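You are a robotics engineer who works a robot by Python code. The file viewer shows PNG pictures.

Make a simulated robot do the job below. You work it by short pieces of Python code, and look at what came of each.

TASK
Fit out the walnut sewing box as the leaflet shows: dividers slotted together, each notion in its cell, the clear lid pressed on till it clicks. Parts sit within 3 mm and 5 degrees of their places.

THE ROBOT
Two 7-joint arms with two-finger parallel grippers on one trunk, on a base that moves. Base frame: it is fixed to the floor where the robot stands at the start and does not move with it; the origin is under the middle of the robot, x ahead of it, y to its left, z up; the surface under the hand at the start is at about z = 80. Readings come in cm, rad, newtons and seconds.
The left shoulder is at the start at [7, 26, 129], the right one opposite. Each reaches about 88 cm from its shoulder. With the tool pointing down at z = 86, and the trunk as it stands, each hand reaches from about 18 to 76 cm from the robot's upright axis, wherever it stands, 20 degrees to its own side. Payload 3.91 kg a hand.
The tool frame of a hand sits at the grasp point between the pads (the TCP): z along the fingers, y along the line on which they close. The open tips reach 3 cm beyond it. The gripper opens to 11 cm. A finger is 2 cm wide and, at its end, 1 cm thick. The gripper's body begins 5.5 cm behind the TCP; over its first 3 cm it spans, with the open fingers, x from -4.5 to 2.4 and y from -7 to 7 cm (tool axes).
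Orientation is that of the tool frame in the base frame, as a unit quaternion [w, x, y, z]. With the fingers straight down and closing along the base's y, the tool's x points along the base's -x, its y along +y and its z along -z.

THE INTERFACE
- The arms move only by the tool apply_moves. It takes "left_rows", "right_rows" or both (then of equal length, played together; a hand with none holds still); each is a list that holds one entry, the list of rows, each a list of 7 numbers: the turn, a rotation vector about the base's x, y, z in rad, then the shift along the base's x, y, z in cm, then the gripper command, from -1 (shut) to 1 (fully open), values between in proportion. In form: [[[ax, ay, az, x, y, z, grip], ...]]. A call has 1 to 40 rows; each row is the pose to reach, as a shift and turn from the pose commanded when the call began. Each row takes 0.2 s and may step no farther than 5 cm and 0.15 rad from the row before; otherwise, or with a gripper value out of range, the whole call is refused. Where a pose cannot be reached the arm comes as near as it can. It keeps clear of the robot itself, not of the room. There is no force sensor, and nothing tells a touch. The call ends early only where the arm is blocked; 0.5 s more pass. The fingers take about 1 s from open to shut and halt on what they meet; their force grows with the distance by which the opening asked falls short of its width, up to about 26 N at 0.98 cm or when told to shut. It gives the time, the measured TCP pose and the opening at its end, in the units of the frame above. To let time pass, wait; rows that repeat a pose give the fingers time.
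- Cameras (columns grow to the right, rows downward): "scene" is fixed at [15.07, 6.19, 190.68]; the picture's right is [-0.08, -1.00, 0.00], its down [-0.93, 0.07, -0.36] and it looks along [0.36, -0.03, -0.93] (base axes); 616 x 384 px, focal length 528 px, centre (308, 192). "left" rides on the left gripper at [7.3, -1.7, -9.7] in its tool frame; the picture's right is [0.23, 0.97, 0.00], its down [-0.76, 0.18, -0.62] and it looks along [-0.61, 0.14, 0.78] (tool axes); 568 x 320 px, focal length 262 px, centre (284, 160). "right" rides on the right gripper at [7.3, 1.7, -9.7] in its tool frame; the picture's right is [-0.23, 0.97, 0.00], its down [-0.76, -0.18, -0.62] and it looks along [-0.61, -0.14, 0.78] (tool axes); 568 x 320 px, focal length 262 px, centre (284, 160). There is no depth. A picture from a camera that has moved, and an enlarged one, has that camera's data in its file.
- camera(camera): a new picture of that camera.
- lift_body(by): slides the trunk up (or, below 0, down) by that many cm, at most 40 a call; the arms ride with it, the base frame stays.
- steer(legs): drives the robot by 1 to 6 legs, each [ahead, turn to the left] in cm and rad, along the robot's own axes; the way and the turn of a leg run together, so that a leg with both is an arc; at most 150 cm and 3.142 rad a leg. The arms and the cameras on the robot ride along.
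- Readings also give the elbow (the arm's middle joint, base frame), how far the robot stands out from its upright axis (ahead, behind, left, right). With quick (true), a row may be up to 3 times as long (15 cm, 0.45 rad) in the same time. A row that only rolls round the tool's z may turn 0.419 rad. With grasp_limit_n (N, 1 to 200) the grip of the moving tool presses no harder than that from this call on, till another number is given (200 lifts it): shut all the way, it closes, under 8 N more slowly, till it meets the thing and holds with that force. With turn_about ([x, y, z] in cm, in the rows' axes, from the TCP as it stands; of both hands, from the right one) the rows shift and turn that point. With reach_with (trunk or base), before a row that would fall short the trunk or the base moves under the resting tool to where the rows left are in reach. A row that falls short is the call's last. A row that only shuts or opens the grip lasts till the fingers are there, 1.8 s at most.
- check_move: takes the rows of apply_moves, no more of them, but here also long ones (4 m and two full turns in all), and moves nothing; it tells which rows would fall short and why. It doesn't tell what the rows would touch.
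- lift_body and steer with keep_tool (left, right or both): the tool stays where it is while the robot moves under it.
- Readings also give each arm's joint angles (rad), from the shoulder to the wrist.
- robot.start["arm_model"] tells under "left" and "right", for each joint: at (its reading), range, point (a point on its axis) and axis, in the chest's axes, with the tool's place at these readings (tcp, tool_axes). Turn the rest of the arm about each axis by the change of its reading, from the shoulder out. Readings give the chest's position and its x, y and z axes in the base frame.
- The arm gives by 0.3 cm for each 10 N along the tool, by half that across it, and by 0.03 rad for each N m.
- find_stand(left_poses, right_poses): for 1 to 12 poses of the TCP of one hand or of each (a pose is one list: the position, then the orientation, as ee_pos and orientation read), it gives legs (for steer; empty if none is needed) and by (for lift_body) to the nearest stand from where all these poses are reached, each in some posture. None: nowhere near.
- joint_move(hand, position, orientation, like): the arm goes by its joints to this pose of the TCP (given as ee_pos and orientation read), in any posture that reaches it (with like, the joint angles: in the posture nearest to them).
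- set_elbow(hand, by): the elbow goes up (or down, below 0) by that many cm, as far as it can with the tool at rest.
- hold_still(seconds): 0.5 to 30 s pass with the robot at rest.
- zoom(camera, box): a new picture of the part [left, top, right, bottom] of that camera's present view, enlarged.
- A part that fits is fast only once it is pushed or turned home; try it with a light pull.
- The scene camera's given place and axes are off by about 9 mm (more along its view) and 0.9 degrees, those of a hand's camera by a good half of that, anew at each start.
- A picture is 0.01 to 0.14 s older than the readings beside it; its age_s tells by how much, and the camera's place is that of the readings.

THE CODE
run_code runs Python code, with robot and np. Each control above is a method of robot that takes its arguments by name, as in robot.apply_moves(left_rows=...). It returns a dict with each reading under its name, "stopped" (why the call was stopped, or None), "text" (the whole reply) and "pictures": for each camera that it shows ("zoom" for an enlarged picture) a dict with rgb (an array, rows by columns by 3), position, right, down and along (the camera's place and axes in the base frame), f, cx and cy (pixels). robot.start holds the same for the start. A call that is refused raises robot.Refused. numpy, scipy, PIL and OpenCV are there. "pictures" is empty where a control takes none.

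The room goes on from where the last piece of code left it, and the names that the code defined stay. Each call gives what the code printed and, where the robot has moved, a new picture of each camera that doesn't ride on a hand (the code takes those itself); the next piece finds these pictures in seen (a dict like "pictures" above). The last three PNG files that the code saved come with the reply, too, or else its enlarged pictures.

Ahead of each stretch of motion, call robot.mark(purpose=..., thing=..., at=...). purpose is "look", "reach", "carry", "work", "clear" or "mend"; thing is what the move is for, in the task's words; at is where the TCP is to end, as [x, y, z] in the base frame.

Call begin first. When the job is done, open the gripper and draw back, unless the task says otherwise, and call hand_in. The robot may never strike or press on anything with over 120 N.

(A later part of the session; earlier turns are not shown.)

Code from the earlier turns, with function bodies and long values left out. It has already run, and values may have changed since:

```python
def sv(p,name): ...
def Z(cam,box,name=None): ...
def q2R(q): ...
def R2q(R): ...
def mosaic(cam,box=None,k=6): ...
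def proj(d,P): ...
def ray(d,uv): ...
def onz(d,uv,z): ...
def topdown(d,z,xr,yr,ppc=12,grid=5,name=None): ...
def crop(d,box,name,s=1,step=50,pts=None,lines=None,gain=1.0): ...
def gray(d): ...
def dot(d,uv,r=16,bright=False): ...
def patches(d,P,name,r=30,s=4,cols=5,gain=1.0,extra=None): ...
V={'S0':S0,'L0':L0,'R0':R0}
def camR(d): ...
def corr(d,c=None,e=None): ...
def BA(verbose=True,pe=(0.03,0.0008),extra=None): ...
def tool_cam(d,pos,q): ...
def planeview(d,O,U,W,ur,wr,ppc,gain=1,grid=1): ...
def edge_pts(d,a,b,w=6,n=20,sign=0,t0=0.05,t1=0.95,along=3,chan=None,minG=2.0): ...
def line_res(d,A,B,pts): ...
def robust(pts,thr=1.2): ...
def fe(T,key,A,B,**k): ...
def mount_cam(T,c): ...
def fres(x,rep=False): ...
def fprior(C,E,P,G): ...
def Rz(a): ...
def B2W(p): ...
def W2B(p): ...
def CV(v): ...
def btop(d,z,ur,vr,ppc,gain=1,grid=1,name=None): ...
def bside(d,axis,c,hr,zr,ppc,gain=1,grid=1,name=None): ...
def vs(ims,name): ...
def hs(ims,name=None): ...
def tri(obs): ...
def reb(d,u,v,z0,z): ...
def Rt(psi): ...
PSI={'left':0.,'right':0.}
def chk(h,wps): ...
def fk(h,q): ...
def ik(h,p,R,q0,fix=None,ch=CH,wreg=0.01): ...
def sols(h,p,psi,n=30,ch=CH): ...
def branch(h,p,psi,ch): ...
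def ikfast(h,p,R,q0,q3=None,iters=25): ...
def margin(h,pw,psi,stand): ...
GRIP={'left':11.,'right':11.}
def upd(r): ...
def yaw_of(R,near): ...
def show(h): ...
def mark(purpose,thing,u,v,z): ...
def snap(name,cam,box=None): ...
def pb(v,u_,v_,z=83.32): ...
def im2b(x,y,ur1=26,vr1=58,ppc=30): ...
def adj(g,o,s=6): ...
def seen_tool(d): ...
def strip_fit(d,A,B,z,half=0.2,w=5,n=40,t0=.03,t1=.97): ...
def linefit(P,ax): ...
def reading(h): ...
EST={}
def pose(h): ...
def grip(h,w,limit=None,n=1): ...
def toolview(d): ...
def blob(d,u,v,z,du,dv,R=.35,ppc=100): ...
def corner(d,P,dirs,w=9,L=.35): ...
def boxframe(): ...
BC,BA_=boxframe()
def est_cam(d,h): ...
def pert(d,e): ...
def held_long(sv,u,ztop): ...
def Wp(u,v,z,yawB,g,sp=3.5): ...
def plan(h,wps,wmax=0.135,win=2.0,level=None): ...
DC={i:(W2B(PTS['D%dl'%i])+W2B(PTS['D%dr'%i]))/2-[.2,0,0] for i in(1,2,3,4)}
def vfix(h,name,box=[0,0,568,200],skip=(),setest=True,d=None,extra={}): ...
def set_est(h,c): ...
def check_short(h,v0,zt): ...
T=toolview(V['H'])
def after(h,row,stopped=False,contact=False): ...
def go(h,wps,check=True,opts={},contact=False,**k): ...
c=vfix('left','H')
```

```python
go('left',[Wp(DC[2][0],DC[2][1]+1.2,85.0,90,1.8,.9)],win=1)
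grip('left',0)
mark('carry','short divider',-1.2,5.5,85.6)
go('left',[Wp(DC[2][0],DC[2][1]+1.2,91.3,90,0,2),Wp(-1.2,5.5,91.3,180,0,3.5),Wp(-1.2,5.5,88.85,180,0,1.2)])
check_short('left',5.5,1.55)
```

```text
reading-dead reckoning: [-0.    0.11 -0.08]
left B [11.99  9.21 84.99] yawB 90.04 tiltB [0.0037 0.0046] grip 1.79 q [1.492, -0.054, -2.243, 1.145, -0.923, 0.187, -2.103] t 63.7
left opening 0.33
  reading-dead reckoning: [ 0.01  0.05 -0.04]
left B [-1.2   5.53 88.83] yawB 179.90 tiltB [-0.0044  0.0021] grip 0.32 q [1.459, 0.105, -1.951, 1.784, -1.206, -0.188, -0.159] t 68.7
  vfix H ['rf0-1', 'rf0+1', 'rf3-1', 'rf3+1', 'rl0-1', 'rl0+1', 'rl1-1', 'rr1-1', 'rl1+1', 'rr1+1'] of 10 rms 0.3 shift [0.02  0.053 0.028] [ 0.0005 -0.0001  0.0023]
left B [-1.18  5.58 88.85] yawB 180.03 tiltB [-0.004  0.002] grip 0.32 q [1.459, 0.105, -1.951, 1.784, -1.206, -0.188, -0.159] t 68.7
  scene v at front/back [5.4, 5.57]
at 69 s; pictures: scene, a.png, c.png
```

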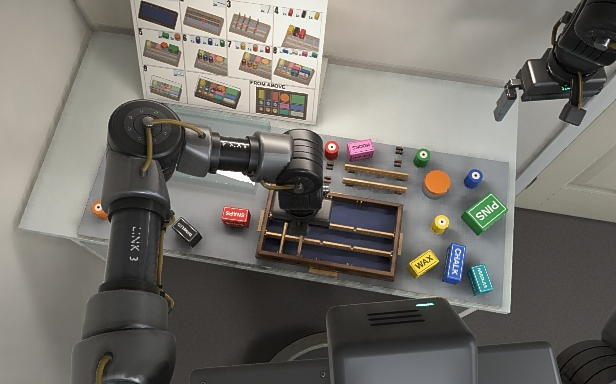

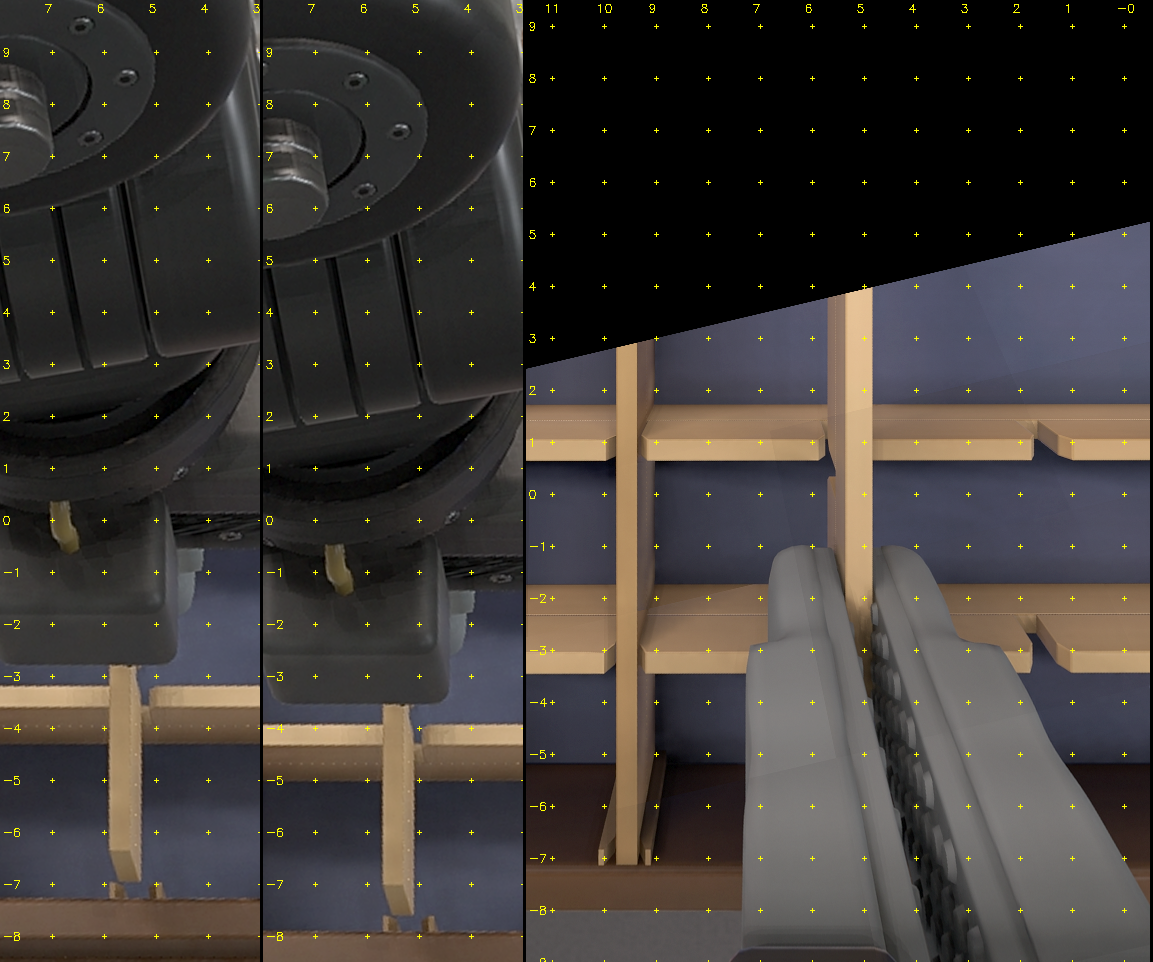

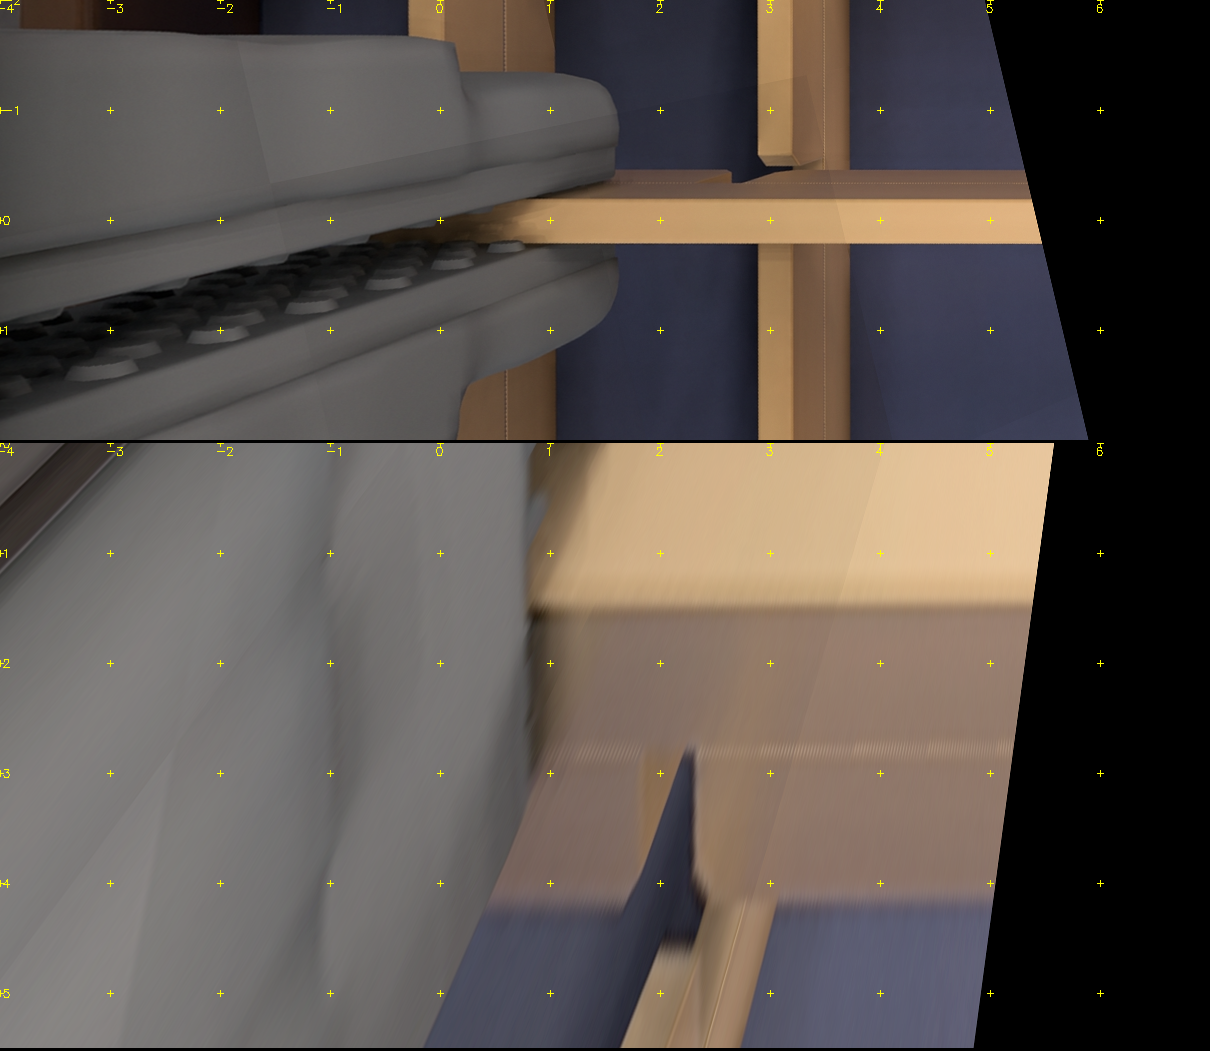

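```python
mark('work','short divider',-1.19,5.5,85.6)
go('left',[Wp(-1.19,5.53,88.6,180,0,.3),Wp(-1.19,5.53,87.6,180,0,.4),Wp(-1.19,5.53,85.35,180,0,.6)],win=.6,contact=True)
vfix('left','H',setest=False)
vs([planeview(toolview(V['H']),[0,0,1.55],[1,0,0],[0,1,0],(-4,7),(-2,2),110)],'c.png')
```

```text
reading-dead reckoning: [0.05 0.03 0.15]
left B [-1.19  5.53 85.35] yawB 179.86 tiltB [-0.0033  0.003 ] grip 0.33 q [1.395, 0.098, -1.984, 1.712, -1.162, -0.23, -0.22] t 70.6
  vfix H ['rl0-1', 'rl0+1', 'rl1-1', 'rl1+1'] of 4 rms 0.9 shift [-0.001  0.035  0.187] [ 0.0001 -0.0003  0.0009]
at 71 s; pictures: scene, c.png
```

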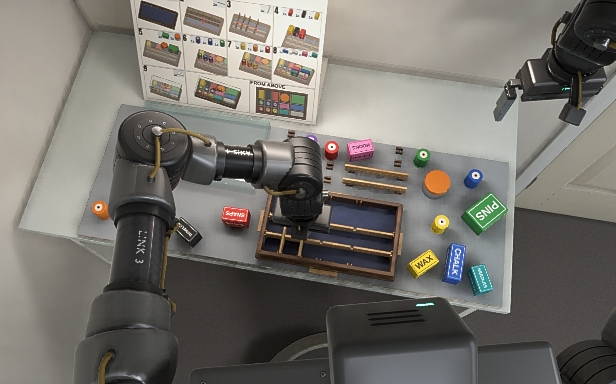

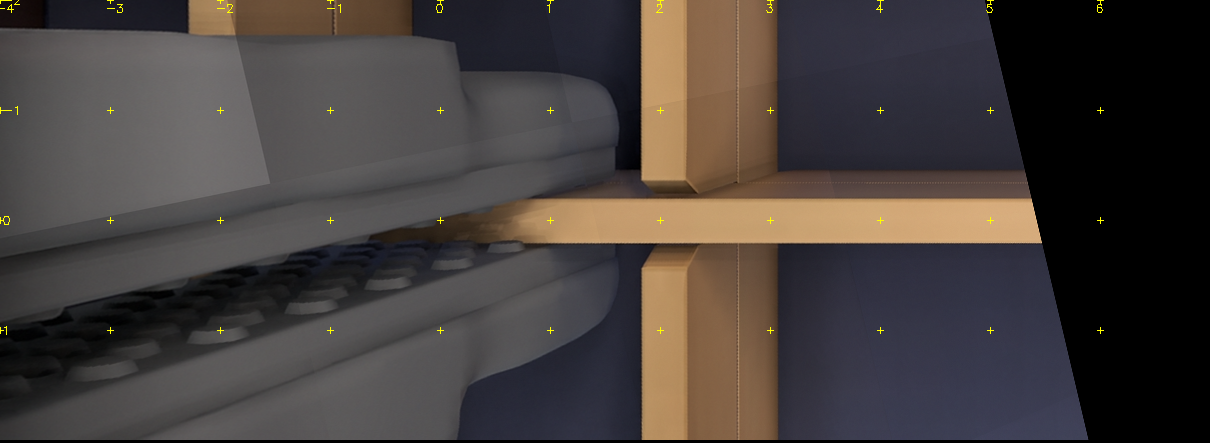

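```python
btop(CV('S1'),84.98,(-10,23),(-42,0),33,name='a.png');btop(CV('S1'),84.98,(-10,5),(14,53),36,name='b.png');
vs([btop(CV('L0'),84.98,(-9,4),(15,36),50),btop(CV('R1'),84.98,(6,23),(-38,0),36)],'c.png')
```

```text
at 71 s; pictures: a.png, b.png, c.png
```

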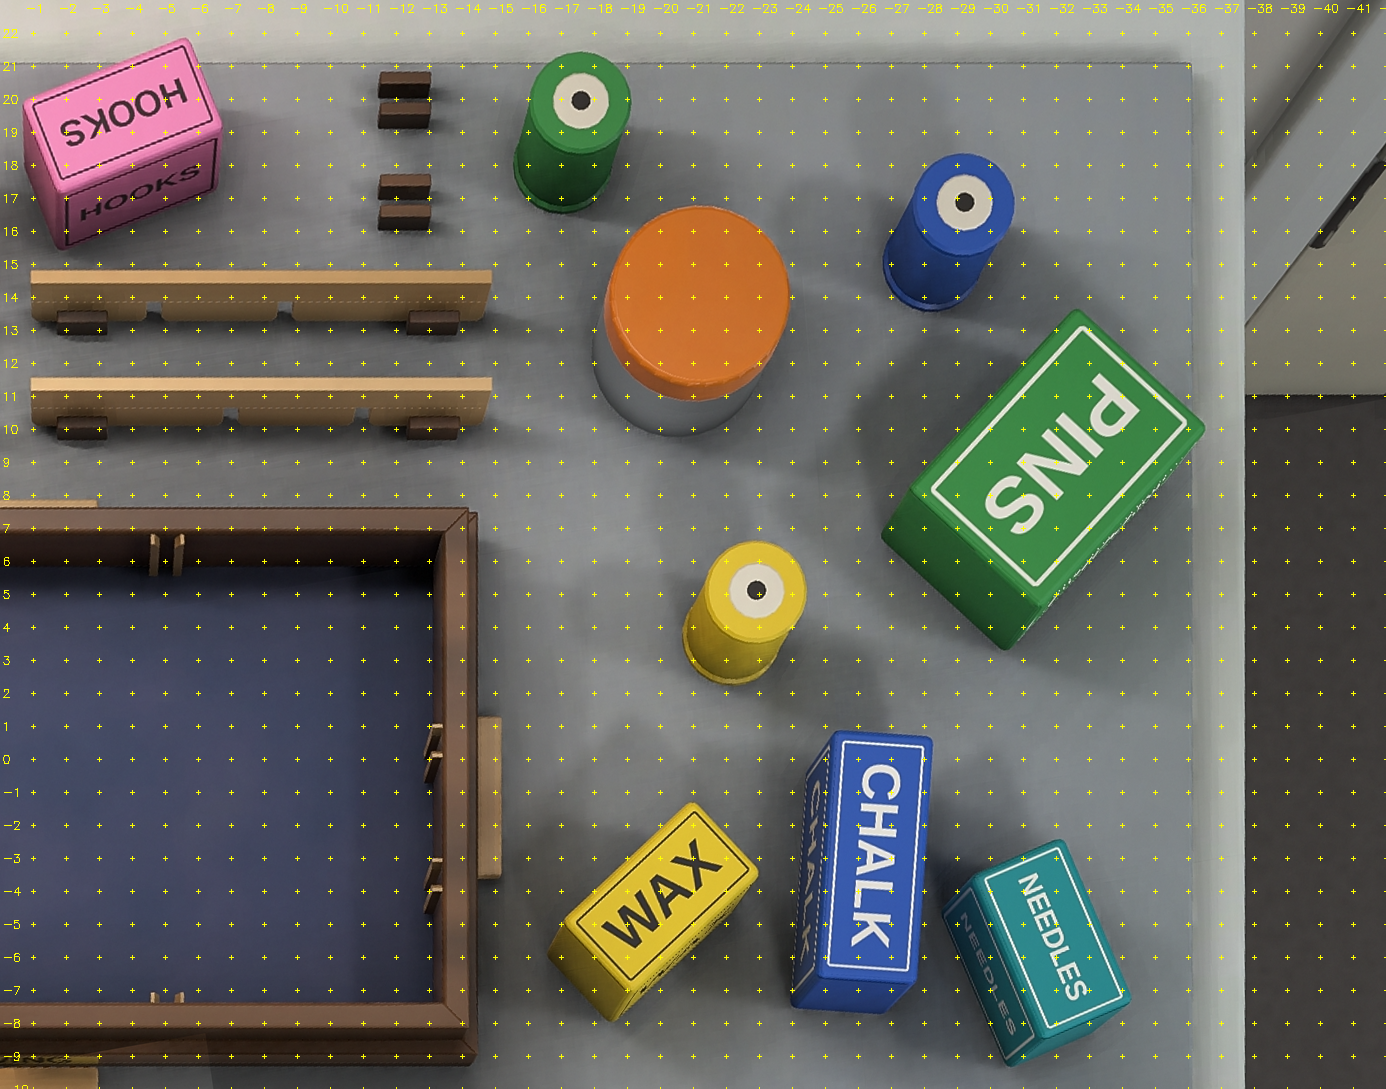

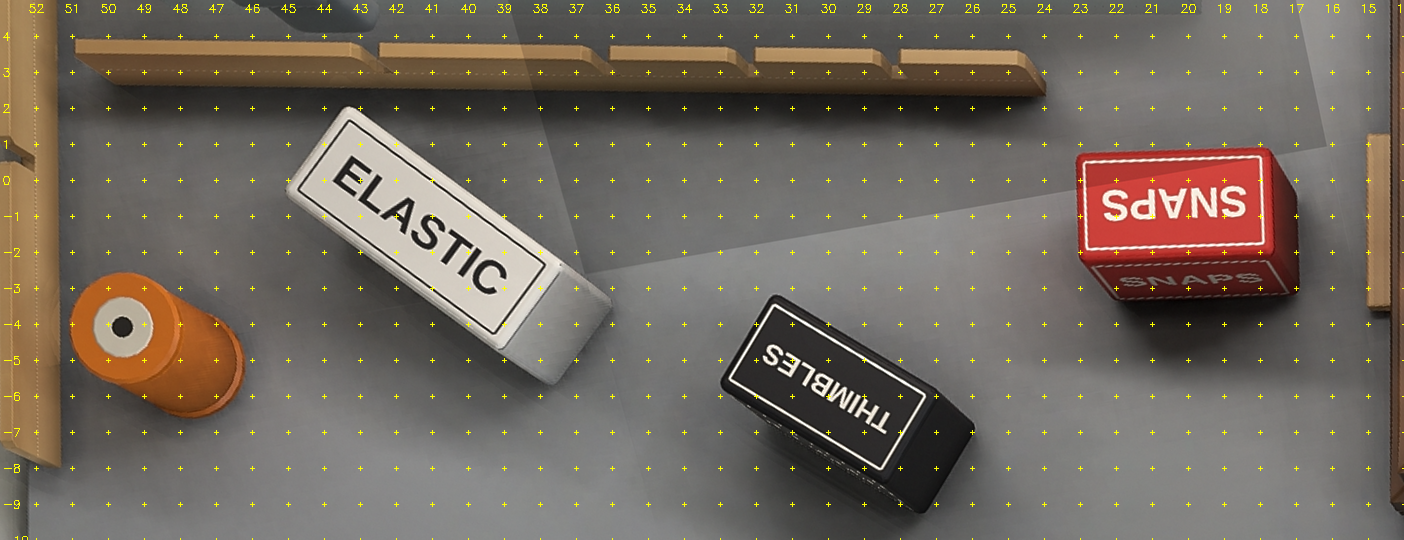

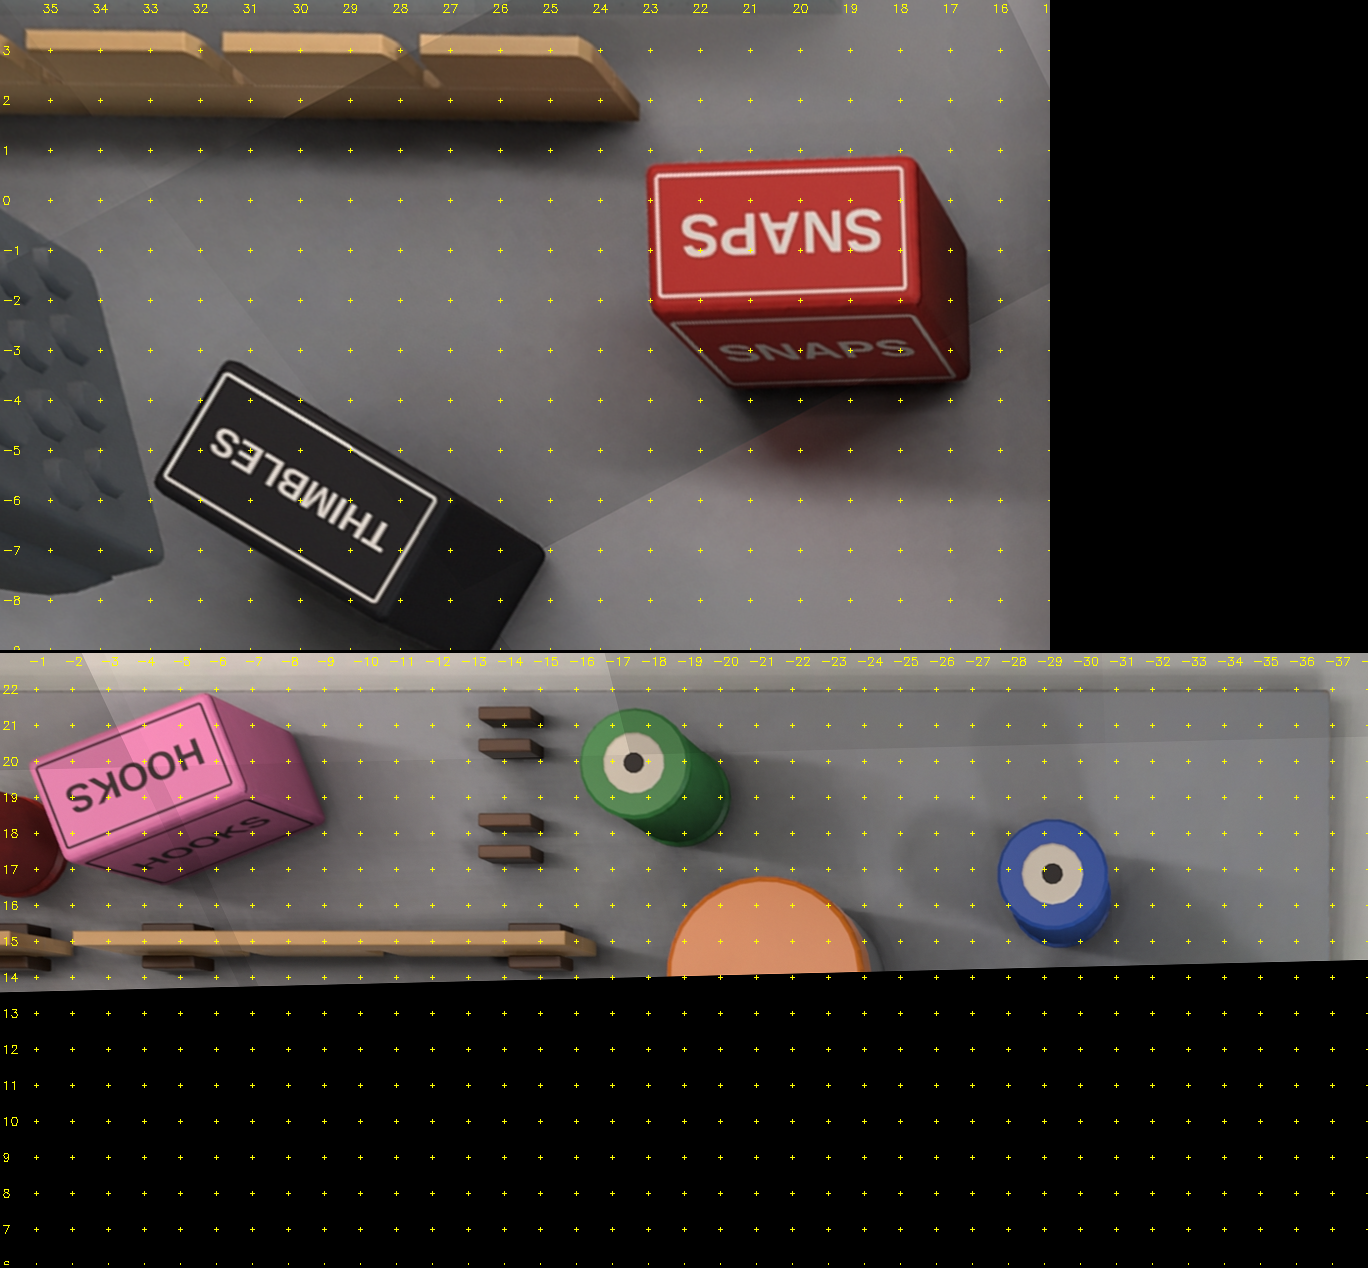

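```python
def ang(du,dv): return np.degrees(np.arctan2(dv,du))%180
ITEM={'HOOKS':(19.45,-3.71,ang(1.65,-4.55)),'PINS':(9.17,-32.11,ang(4.94,-4.58)),'WAX':(-4.17,-20.08,ang(3.27,-3.55)),'CHALK':(-2.92,-26.51,ang(6.79,-.41)),'NEEDLES':(-5.39,-31.93,ang(4.5,1.92)),'tin':(14.03,-21.21,0),
'SNAPS':(-.625,20.375,ang(.167,-4.94)),'THIMBLES':(-5.76,30.0,ang(-2.54,-4.26)),'ELASTIC':(-1.32,41.3,ang(-4.03,-5.44))}
print(ITEM)
def go2(wl,wr,delay=(0,0),**k):
    rs={}
    for h,w,dl in(('left',wl,delay[0]),('right',wr,delay[1])):
        r=plan(h,w,**k);rs[h]=[[0,0,0,0,0,0,float(GRIP[h]/11*2-1)]]*dl+r
    n=max(len(r) for r in rs.values());assert n<=40,n
    for h in rs: rs[h]=rs[h]+[rs[h][-1]]*(n-len(rs[h]))
    c=robot.check_move(left_rows=[rs['left']],right_rows=[rs['right']])
    if 'fall short' in c['text']: print(c['text']); raise RuntimeError('short')
    r=upd(robot.apply_moves(left_rows=[rs['left']],right_rows=[rs['right']]))
    if 'short' in r['text']: print(r['text'])
    for h,w in(('left',wl),('right',wr)):
        PSI[h]=w[-1][1];GRIP[h]=w[-1][2];after(h,rs[h][-1],bool(r.get('stopped')));show(h)
    if r.get('stopped'): raise RuntimeError(r['stopped'])
mark('clear','short divider',-1.19,5.5,91)
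grip('left',1.6)
mark('reach','short divider',DC[3][0],DC[3][1]+1.2,85)
u,v,a_=ITEM['THIMBLES']
go2([Wp(-1.19,5.53,92,180,1.6,2.2),Wp(u,v,93,a_+90,7,3.5)],[Wp(DC[3][0],DC[3][1]+1.2,95,90,1.8,3.0),Wp(DC[3][0],DC[3][1]+1.2,89,90,1.8,1.3)],delay=(0,3))
c=vfix('right','H');btop(c,83.45,(4,24),(-14,4),50,name='a.png');
```

```text
{'HOOKS': (19.45, -3.71, np.float64(109.93253656193951)), 'PINS': (9.17, -32.11, np.float64(137.16561525290285)), 'WAX': (-4.17, -20.08, np.float64(132.6490009393652)), 'CHALK': (-2.92, -26.51, np.float64(176.54450936409165)), 'NEEDLES': (-5.39, -31.93, np.float64(23.106326858271572)), 'tin': (14.03, -21.21, 0), 'SNAPS': (-0.625, 20.375, np.float64(91.93618475331238)), 'THIMBLES': (-5.76, 30.0, np.float64(59.19473761279086)), 'ELASTIC': (-1.32, 41.3, np.float64(53.468625915787996))}
left opening 1.63
  reading-dead reckoning: [-0.04 -0.07 -0.06]
left B [-5.78 29.96 92.97] yawB 148.96 tiltB [-0.0017  0.0019] grip 7.02 q [1.632, 0.75, -2.079, 2.016, -1.126, -0.154, -1.145] t 75.8
  reading-dead reckoning: [ 0.07  0.18 -0.07]
right B [15.33 -6.67 88.96] yawB 90.07 tiltB [0.0013 0.004 ] grip 1.8 q [1.595, 0.094, -2.222, 1.375, -0.932, 0.145, 1.569] t 75.8
  vfix H ['rb2-1', 'rb2+1', 'rb3-1', 'rb3+1'] of 4 rms 0.2 shift [-0.002 -0.056 -0.079] [-0.0002 -0.0001  0.0001]
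right B [15.33 -6.73 88.88] yawB 90.08 tiltB [0.001 0.004] grip 1.8 q [1.595, 0.094, -2.222, 1.375, -0.932, 0.145, 1.569] t 75.8
at 76 s; pictures: scene, a.png
```

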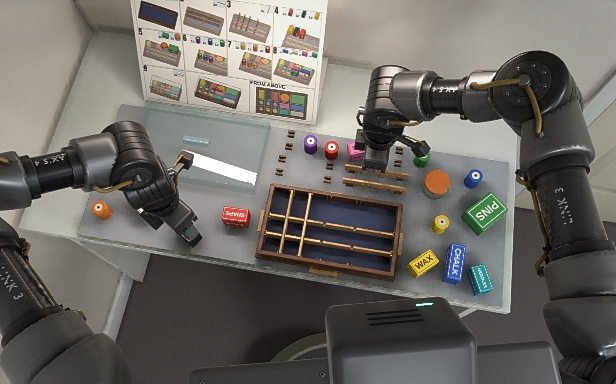

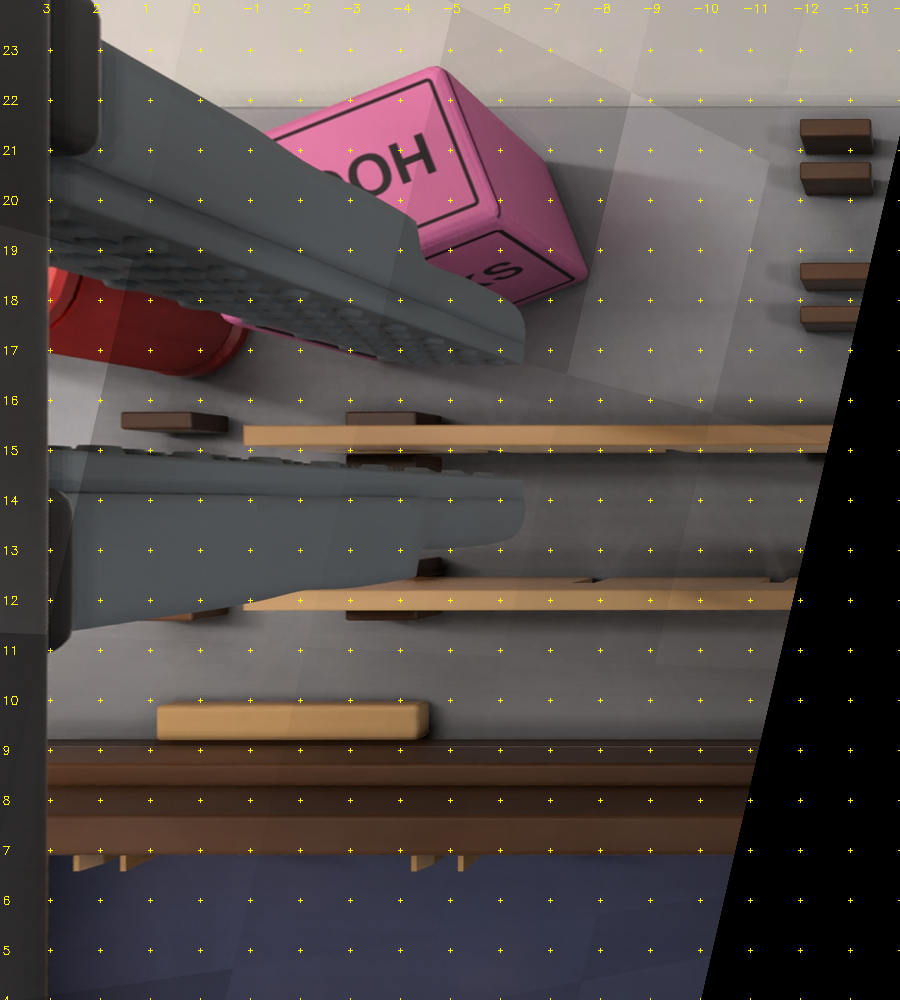

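```python
go('right',[Wp(DC[3][0],DC[3][1]+1.2,85.0,90,1.8,.9)],win=1)
grip('right',0,limit=200)
mark('carry','short divider',-1.2,1.4,85.6)
go('right',[Wp(DC[3][0],DC[3][1]+1.2,91.5,90,0,2),Wp(-1.2,1.4,91.5,180,0,3.5),Wp(-1.2,1.4,88.85,180,0,1.2)])
check_short('right',1.4,1.55)
```

```text
reading-dead reckoning: [-0.02  0.11  0.12]
right B [15.29 -6.78 85.01] yawB 90.02 tiltB [0.0028 0.0019] grip 1.8 q [1.515, 0.073, -2.243, 1.292, -0.899, 0.12, 1.529] t 77.4
right opening 0.32
  reading-dead reckoning: [-0.12  0.12  0.03]
right B [-1.27  1.47 88.87] yawB 180.14 tiltB [0.0008 0.0004] grip 0.31 q [1.587, -0.154, -2.168, 1.679, -0.974, -0.045, 0.492] t 82.3
  vfix H ['rf0-1', 'rf0+1', 'rf3-1', 'rf3+1', 'rl0-1', 'rl0+1', 'rl1-1', 'rr1-1', 'rl1+1', 'rr1+1'] of 11 rms 0.4 shift [ 0.046 -0.092 -0.02 ] [-0.001  -0.0002  0.0002]
right B [-1.22  1.38 88.85] yawB 180.15 tiltB [-0.0002  0.0002] grip 0.31 q [1.587, -0.154, -2.168, 1.679, -0.974, -0.045, 0.492] t 82.3
  scene v at front/back [1.308, nan]
at 82 s; pictures: scene, a.png, c.png
```

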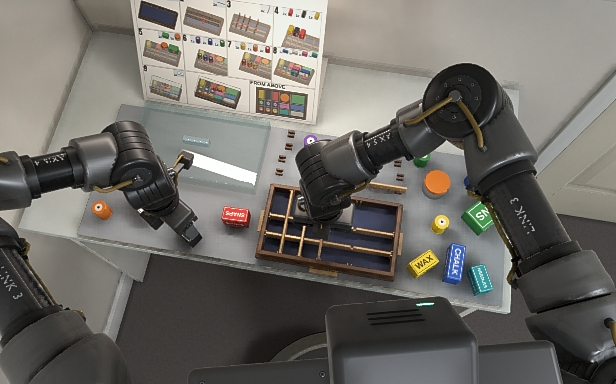

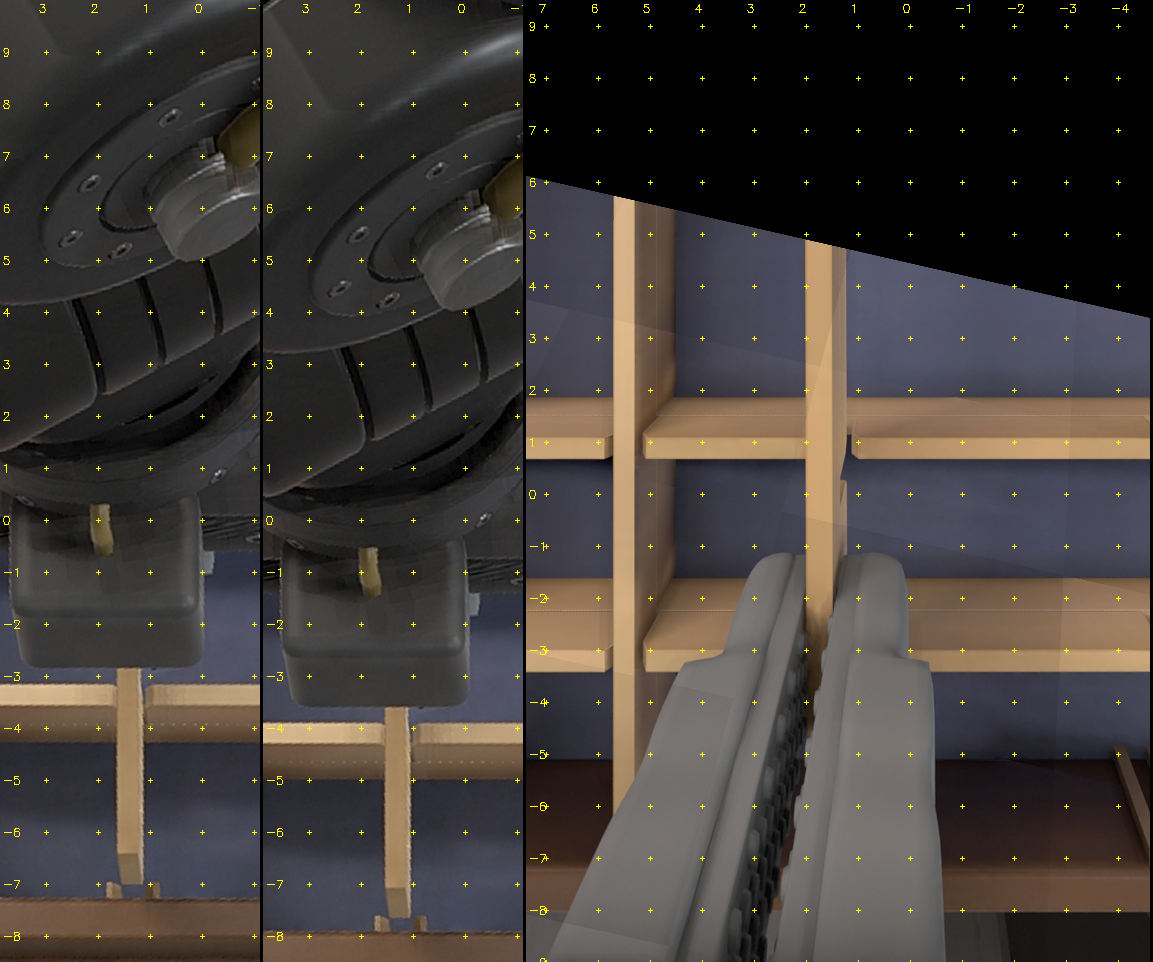

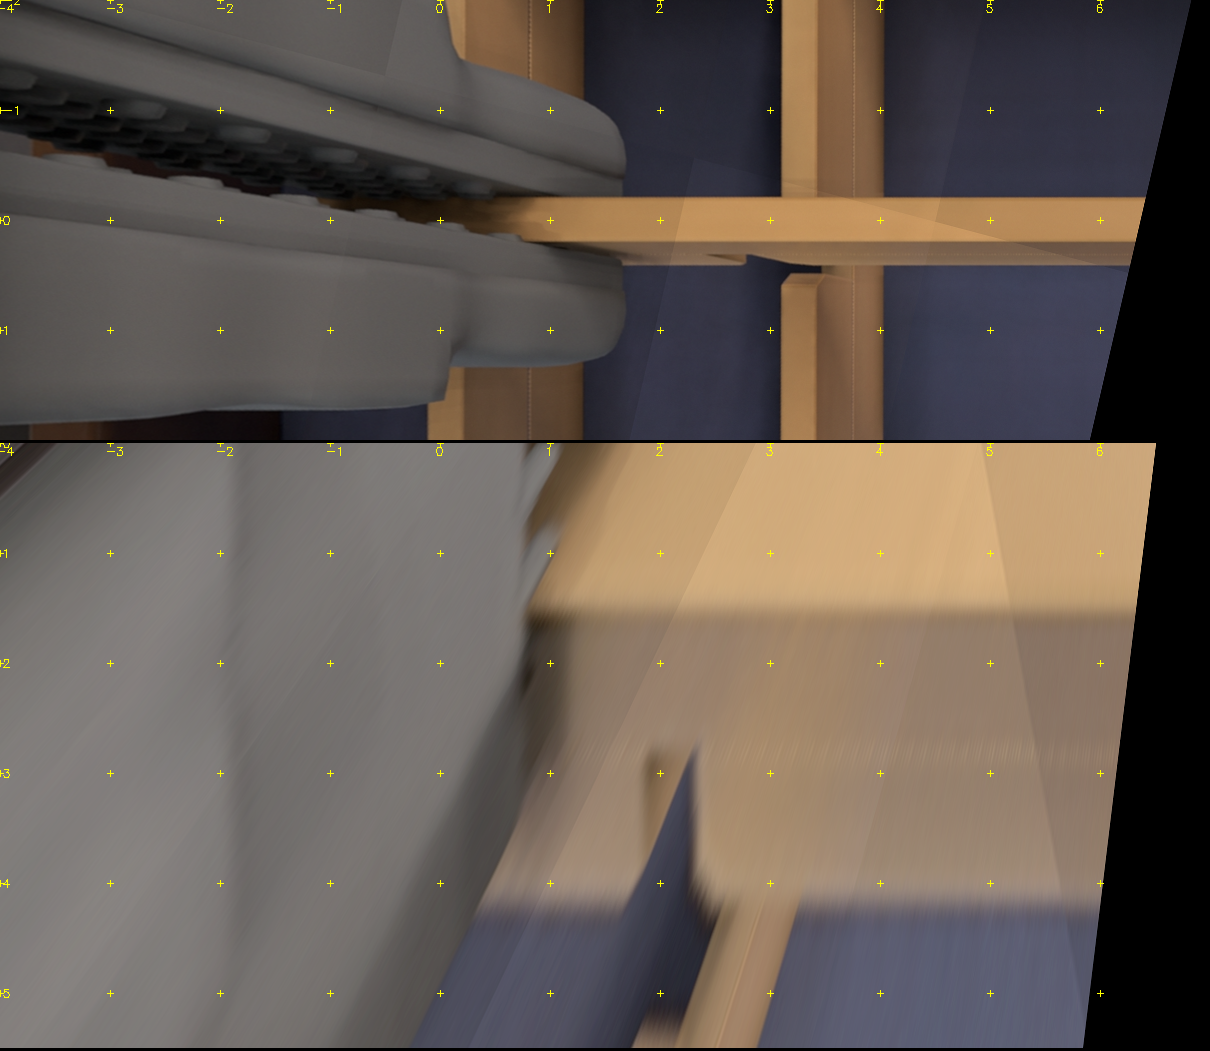

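```python
mark('work','short divider',-1.24,1.4,85.6)
go('right',[Wp(-1.23,1.42,88.6,180,0,.3),Wp(-1.23,1.42,87.6,180,0,.4),Wp(-1.23,1.42,85.35,180,0,.6)],win=.6,contact=True)
vfix('right','H',setest=False)
vs([planeview(toolview(V['H']),[0,0,1.55],[1,0,0],[0,1,0],(-4,7),(-2,2),110)],'c.png')
```

```text
reading-dead reckoning: [ 0.05 -0.03  0.26]
right B [-1.23  1.42 85.35] yawB 180.10 tiltB [ 0.0009 -0.0019] grip 0.31 q [1.482, -0.147, -2.155, 1.592, -1.002, -0.099, 0.414] t 84.3
  vfix H ['rl0-1', 'rl0+1'] of 2 rms 0.6 shift [0.022 0.124 0.1  ] [ 0.0002  0.0001 -0.0001]
at 84 s; pictures: scene, c.png
```

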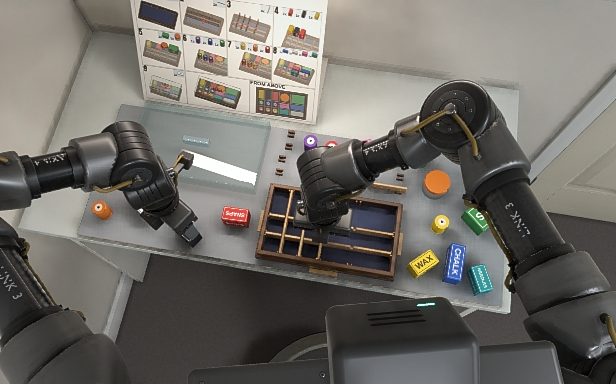

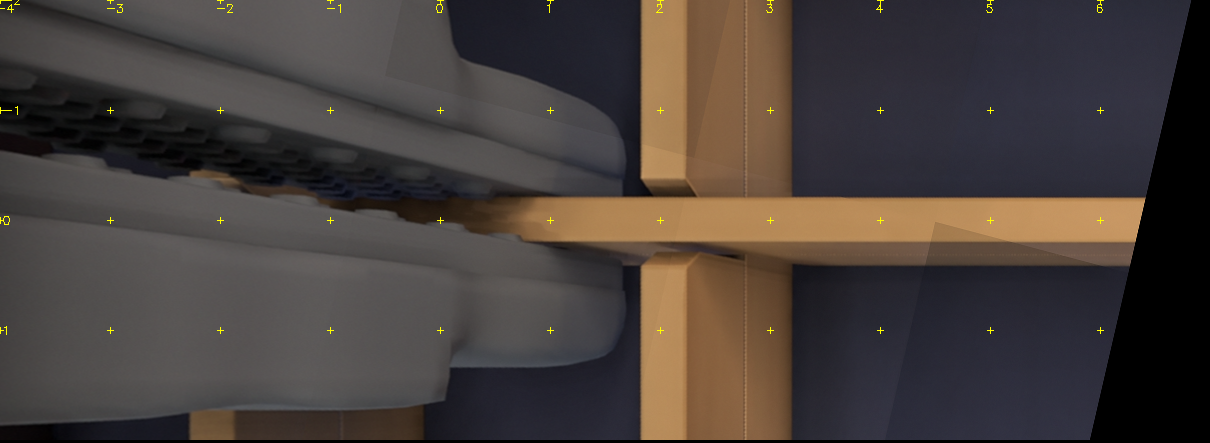

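```python
mark('clear','short divider',-1.23,1.4,90)
grip('right',1.6)
mark('reach','short divider',DC[4][0],DC[4][1]-1.2,85)
go('right',[Wp(-1.23,1.42,90.5,180,1.6,2.2),Wp(DC[4][0],DC[4][1]-1.2,90.5,270,1.8,3.5),Wp(DC[4][0],DC[4][1]-1.2,87.8,270,1.8,1.2)])
c=vfix('right','H');btop(c,83.45,(4,22),(-18,-2),55,name='a.png');
```

```text
right opening 1.63
  reading-dead reckoning: [-0.01  0.01 -0.08]
right B [11.99 -9.19 87.75] yawB 270.09 tiltB [ 0.0026 -0.0019] grip 1.74 q [1.587, 0.154, -2.243, 1.548, -0.901, 0.026, -1.492] t 89.6
  vfix H ['rb3-1', 'rb3+1', 'rr0+1'] of 3 rms 0.8 shift [ 0.052 -0.002 -0.014] [-0.0001  0.     -0.0009]
right B [12.04 -9.2  87.74] yawB 270.03 tiltB [ 0.0024 -0.0019] grip 1.74 q [1.587, 0.154, -2.243, 1.548, -0.901, 0.026, -1.492] t 89.6
at 90 s; pictures: scene, a.png
```

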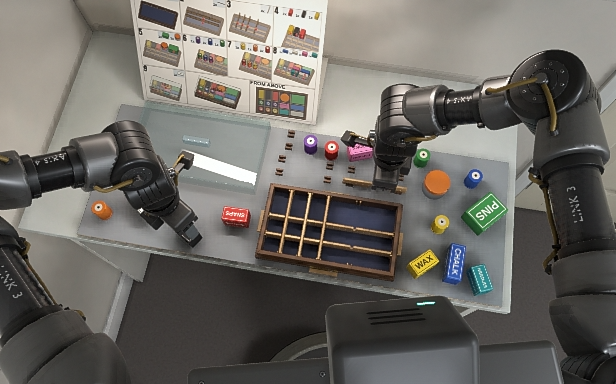

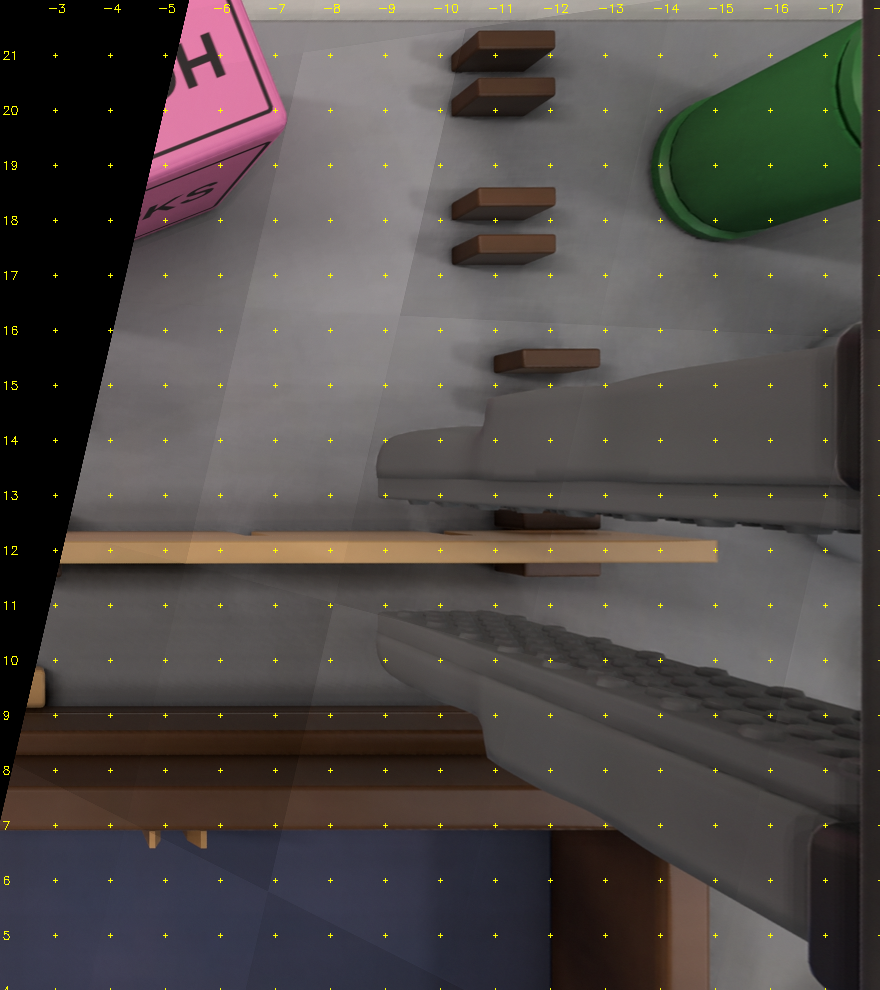

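```python
go('right',[Wp(DC[4][0],DC[4][1]-1.2,85.0,270,1.8,.9)],win=1)
grip('right',0)
mark('carry','short divider',-1.2,-5.1,85.6)
go('right',[Wp(DC[4][0],DC[4][1]-1.2,91.5,270,0,2),Wp(-1.2,-5.1,91.5,180,0,3.5),Wp(-1.2,-5.1,88.85,180,0,1.2)])
check_short('right',-5.1,1.55)
```

```text
reading-dead reckoning: [-0.07  0.04  0.06]
right B [11.99 -9.2  85.01] yawB 269.97 tiltB [ 0.0043 -0.0022] grip 1.74 q [1.494, 0.168, -2.171, 1.478, -0.953, -0.026, -1.562] t 91.1
right opening 0.32
  reading-dead reckoning: [0.02 0.06 0.08]
right B [-1.19 -5.06 88.89] yawB 180.20 tiltB [ 0.0007 -0.0047] grip 0.31 q [1.457, 0.075, -1.972, 1.861, -1.21, -0.227, 0.445] t 96.1
  vfix H ['rf2-1', 'rf2+1', 'rl0-1', 'rr0-1', 'rl0+1', 'rr0+1', 'rl1-1', 'rr1-1', 'rl1+1', 'rr1+1'] of 10 rms 0.3 shift [ 0.024 -0.081 -0.012] [-0.0008  0.0001 -0.0012]
right B [-1.17 -5.14 88.88] yawB 180.13 tiltB [-0.0001 -0.0046] grip 0.31 q [1.457, 0.075, -1.972, 1.861, -1.21, -0.227, 0.445] t 96.1
  scene v at front/back [-5.114, nan]
at 96 s; pictures: scene, a.png, c.png
```

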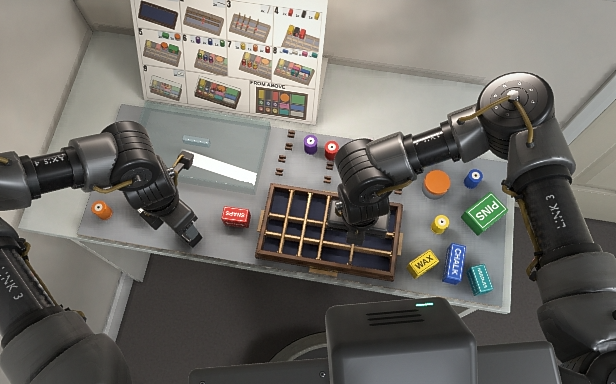

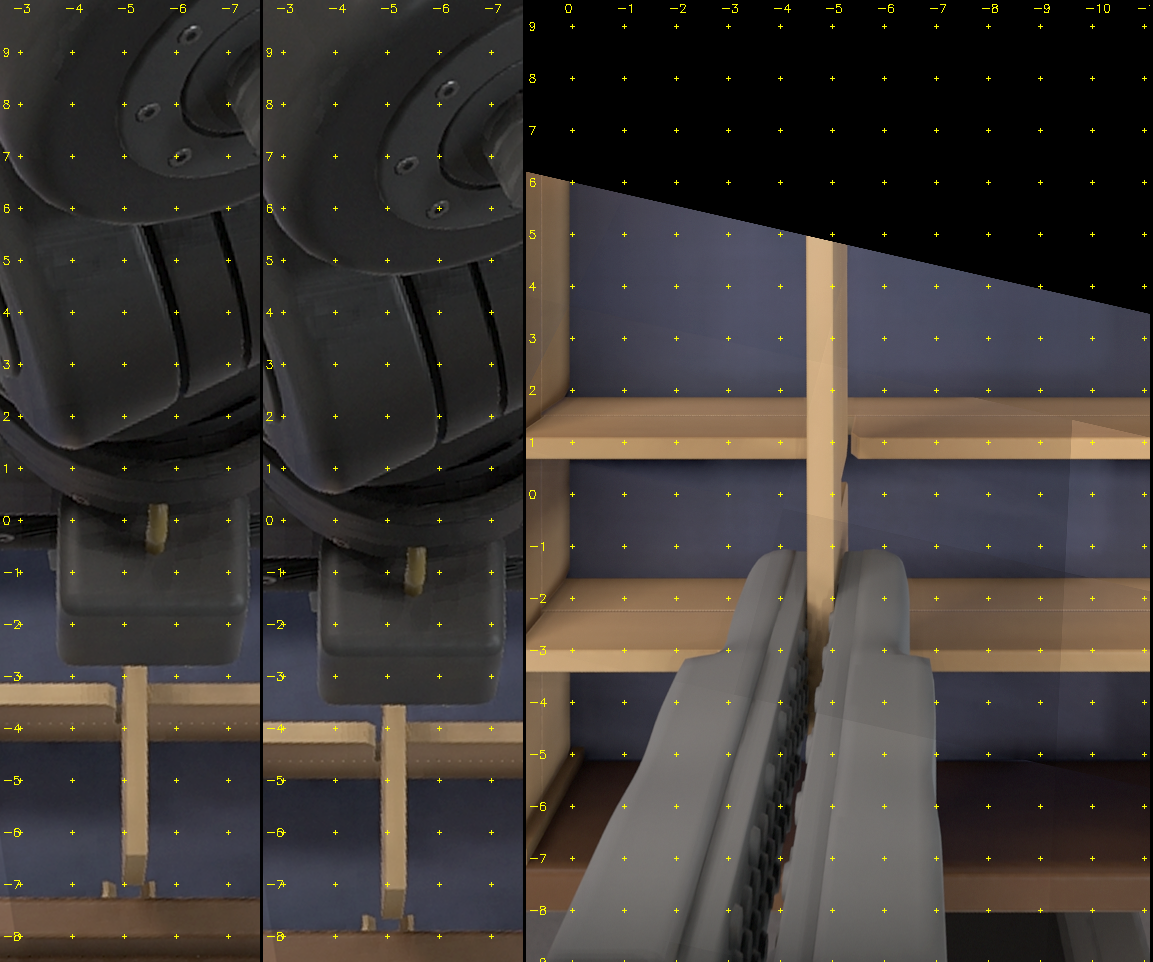

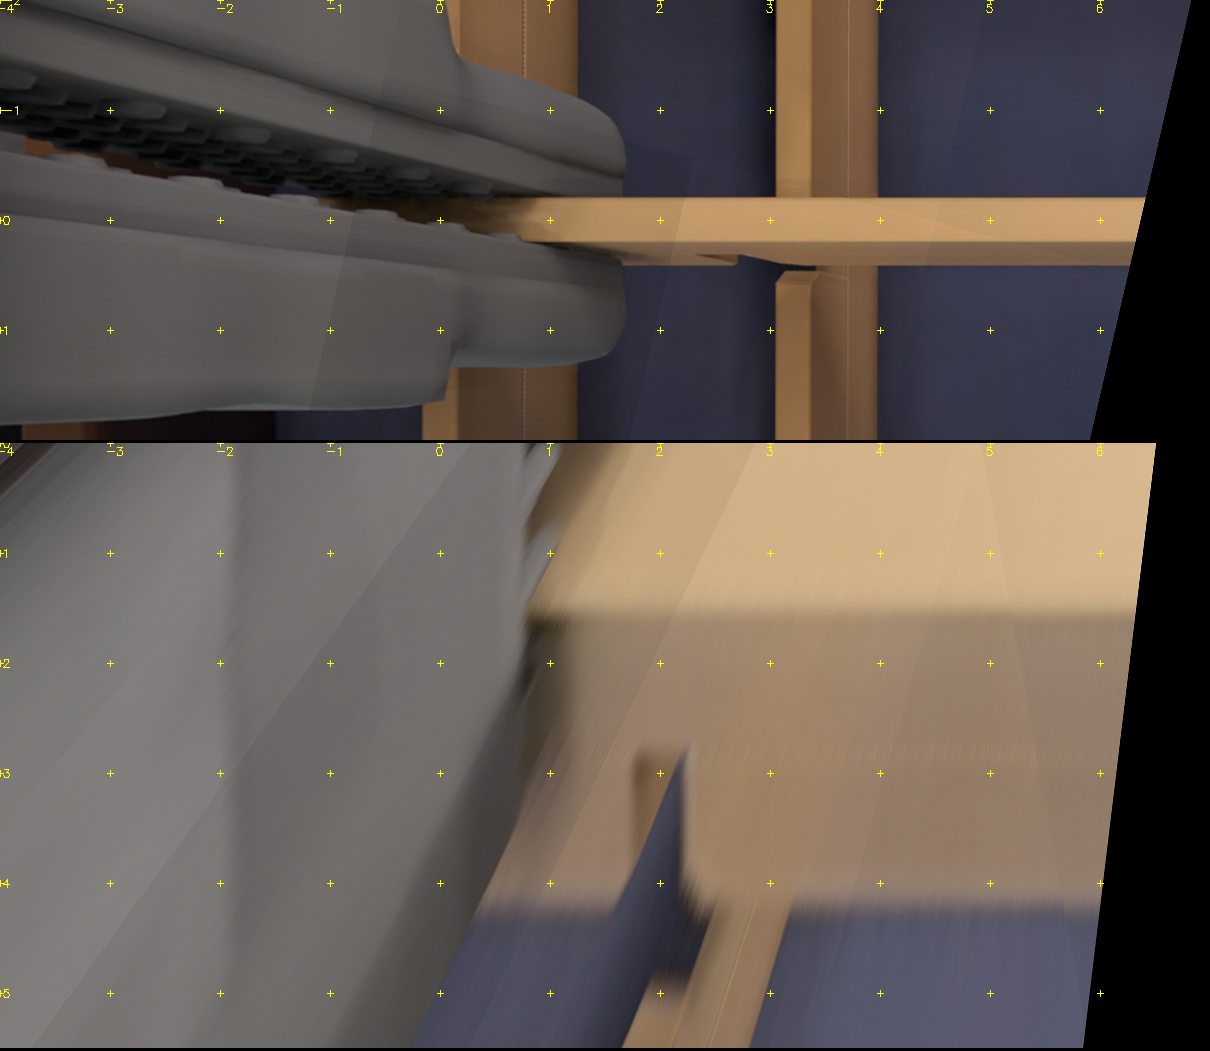

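```python
mark('work','short divider',-1.16,-5.1,85.6)
go('right',[Wp(-1.16,-5.1,88.6,180,0,.3),Wp(-1.16,-5.1,87.6,180,0,.4),Wp(-1.16,-5.1,85.35,180,0,.6)],win=.6,contact=True)
vfix('right','H',setest=False)
vs([planeview(toolview(V['H']),[0,0,1.55],[1,0,0],[0,1,0],(-4,7),(-2,2),110)],'c.png')
```

```text
reading-dead reckoning: [-0.14  0.1   0.39]
right B [-1.16 -5.1  85.35] yawB 180.22 tiltB [-0.0021 -0.0039] grip 0.31 q [1.393, 0.066, -2.005, 1.784, -1.171, -0.269, 0.38] t 98.2
  vfix H ['rr0-1', 'rr0+1', 'rr1-1', 'rr1+1'] of 4 rms 0.6 shift [-0.01  -0.005  0.226] [-0.0001  0.0001 -0.0002]
at 98 s; pictures: scene, c.png
```

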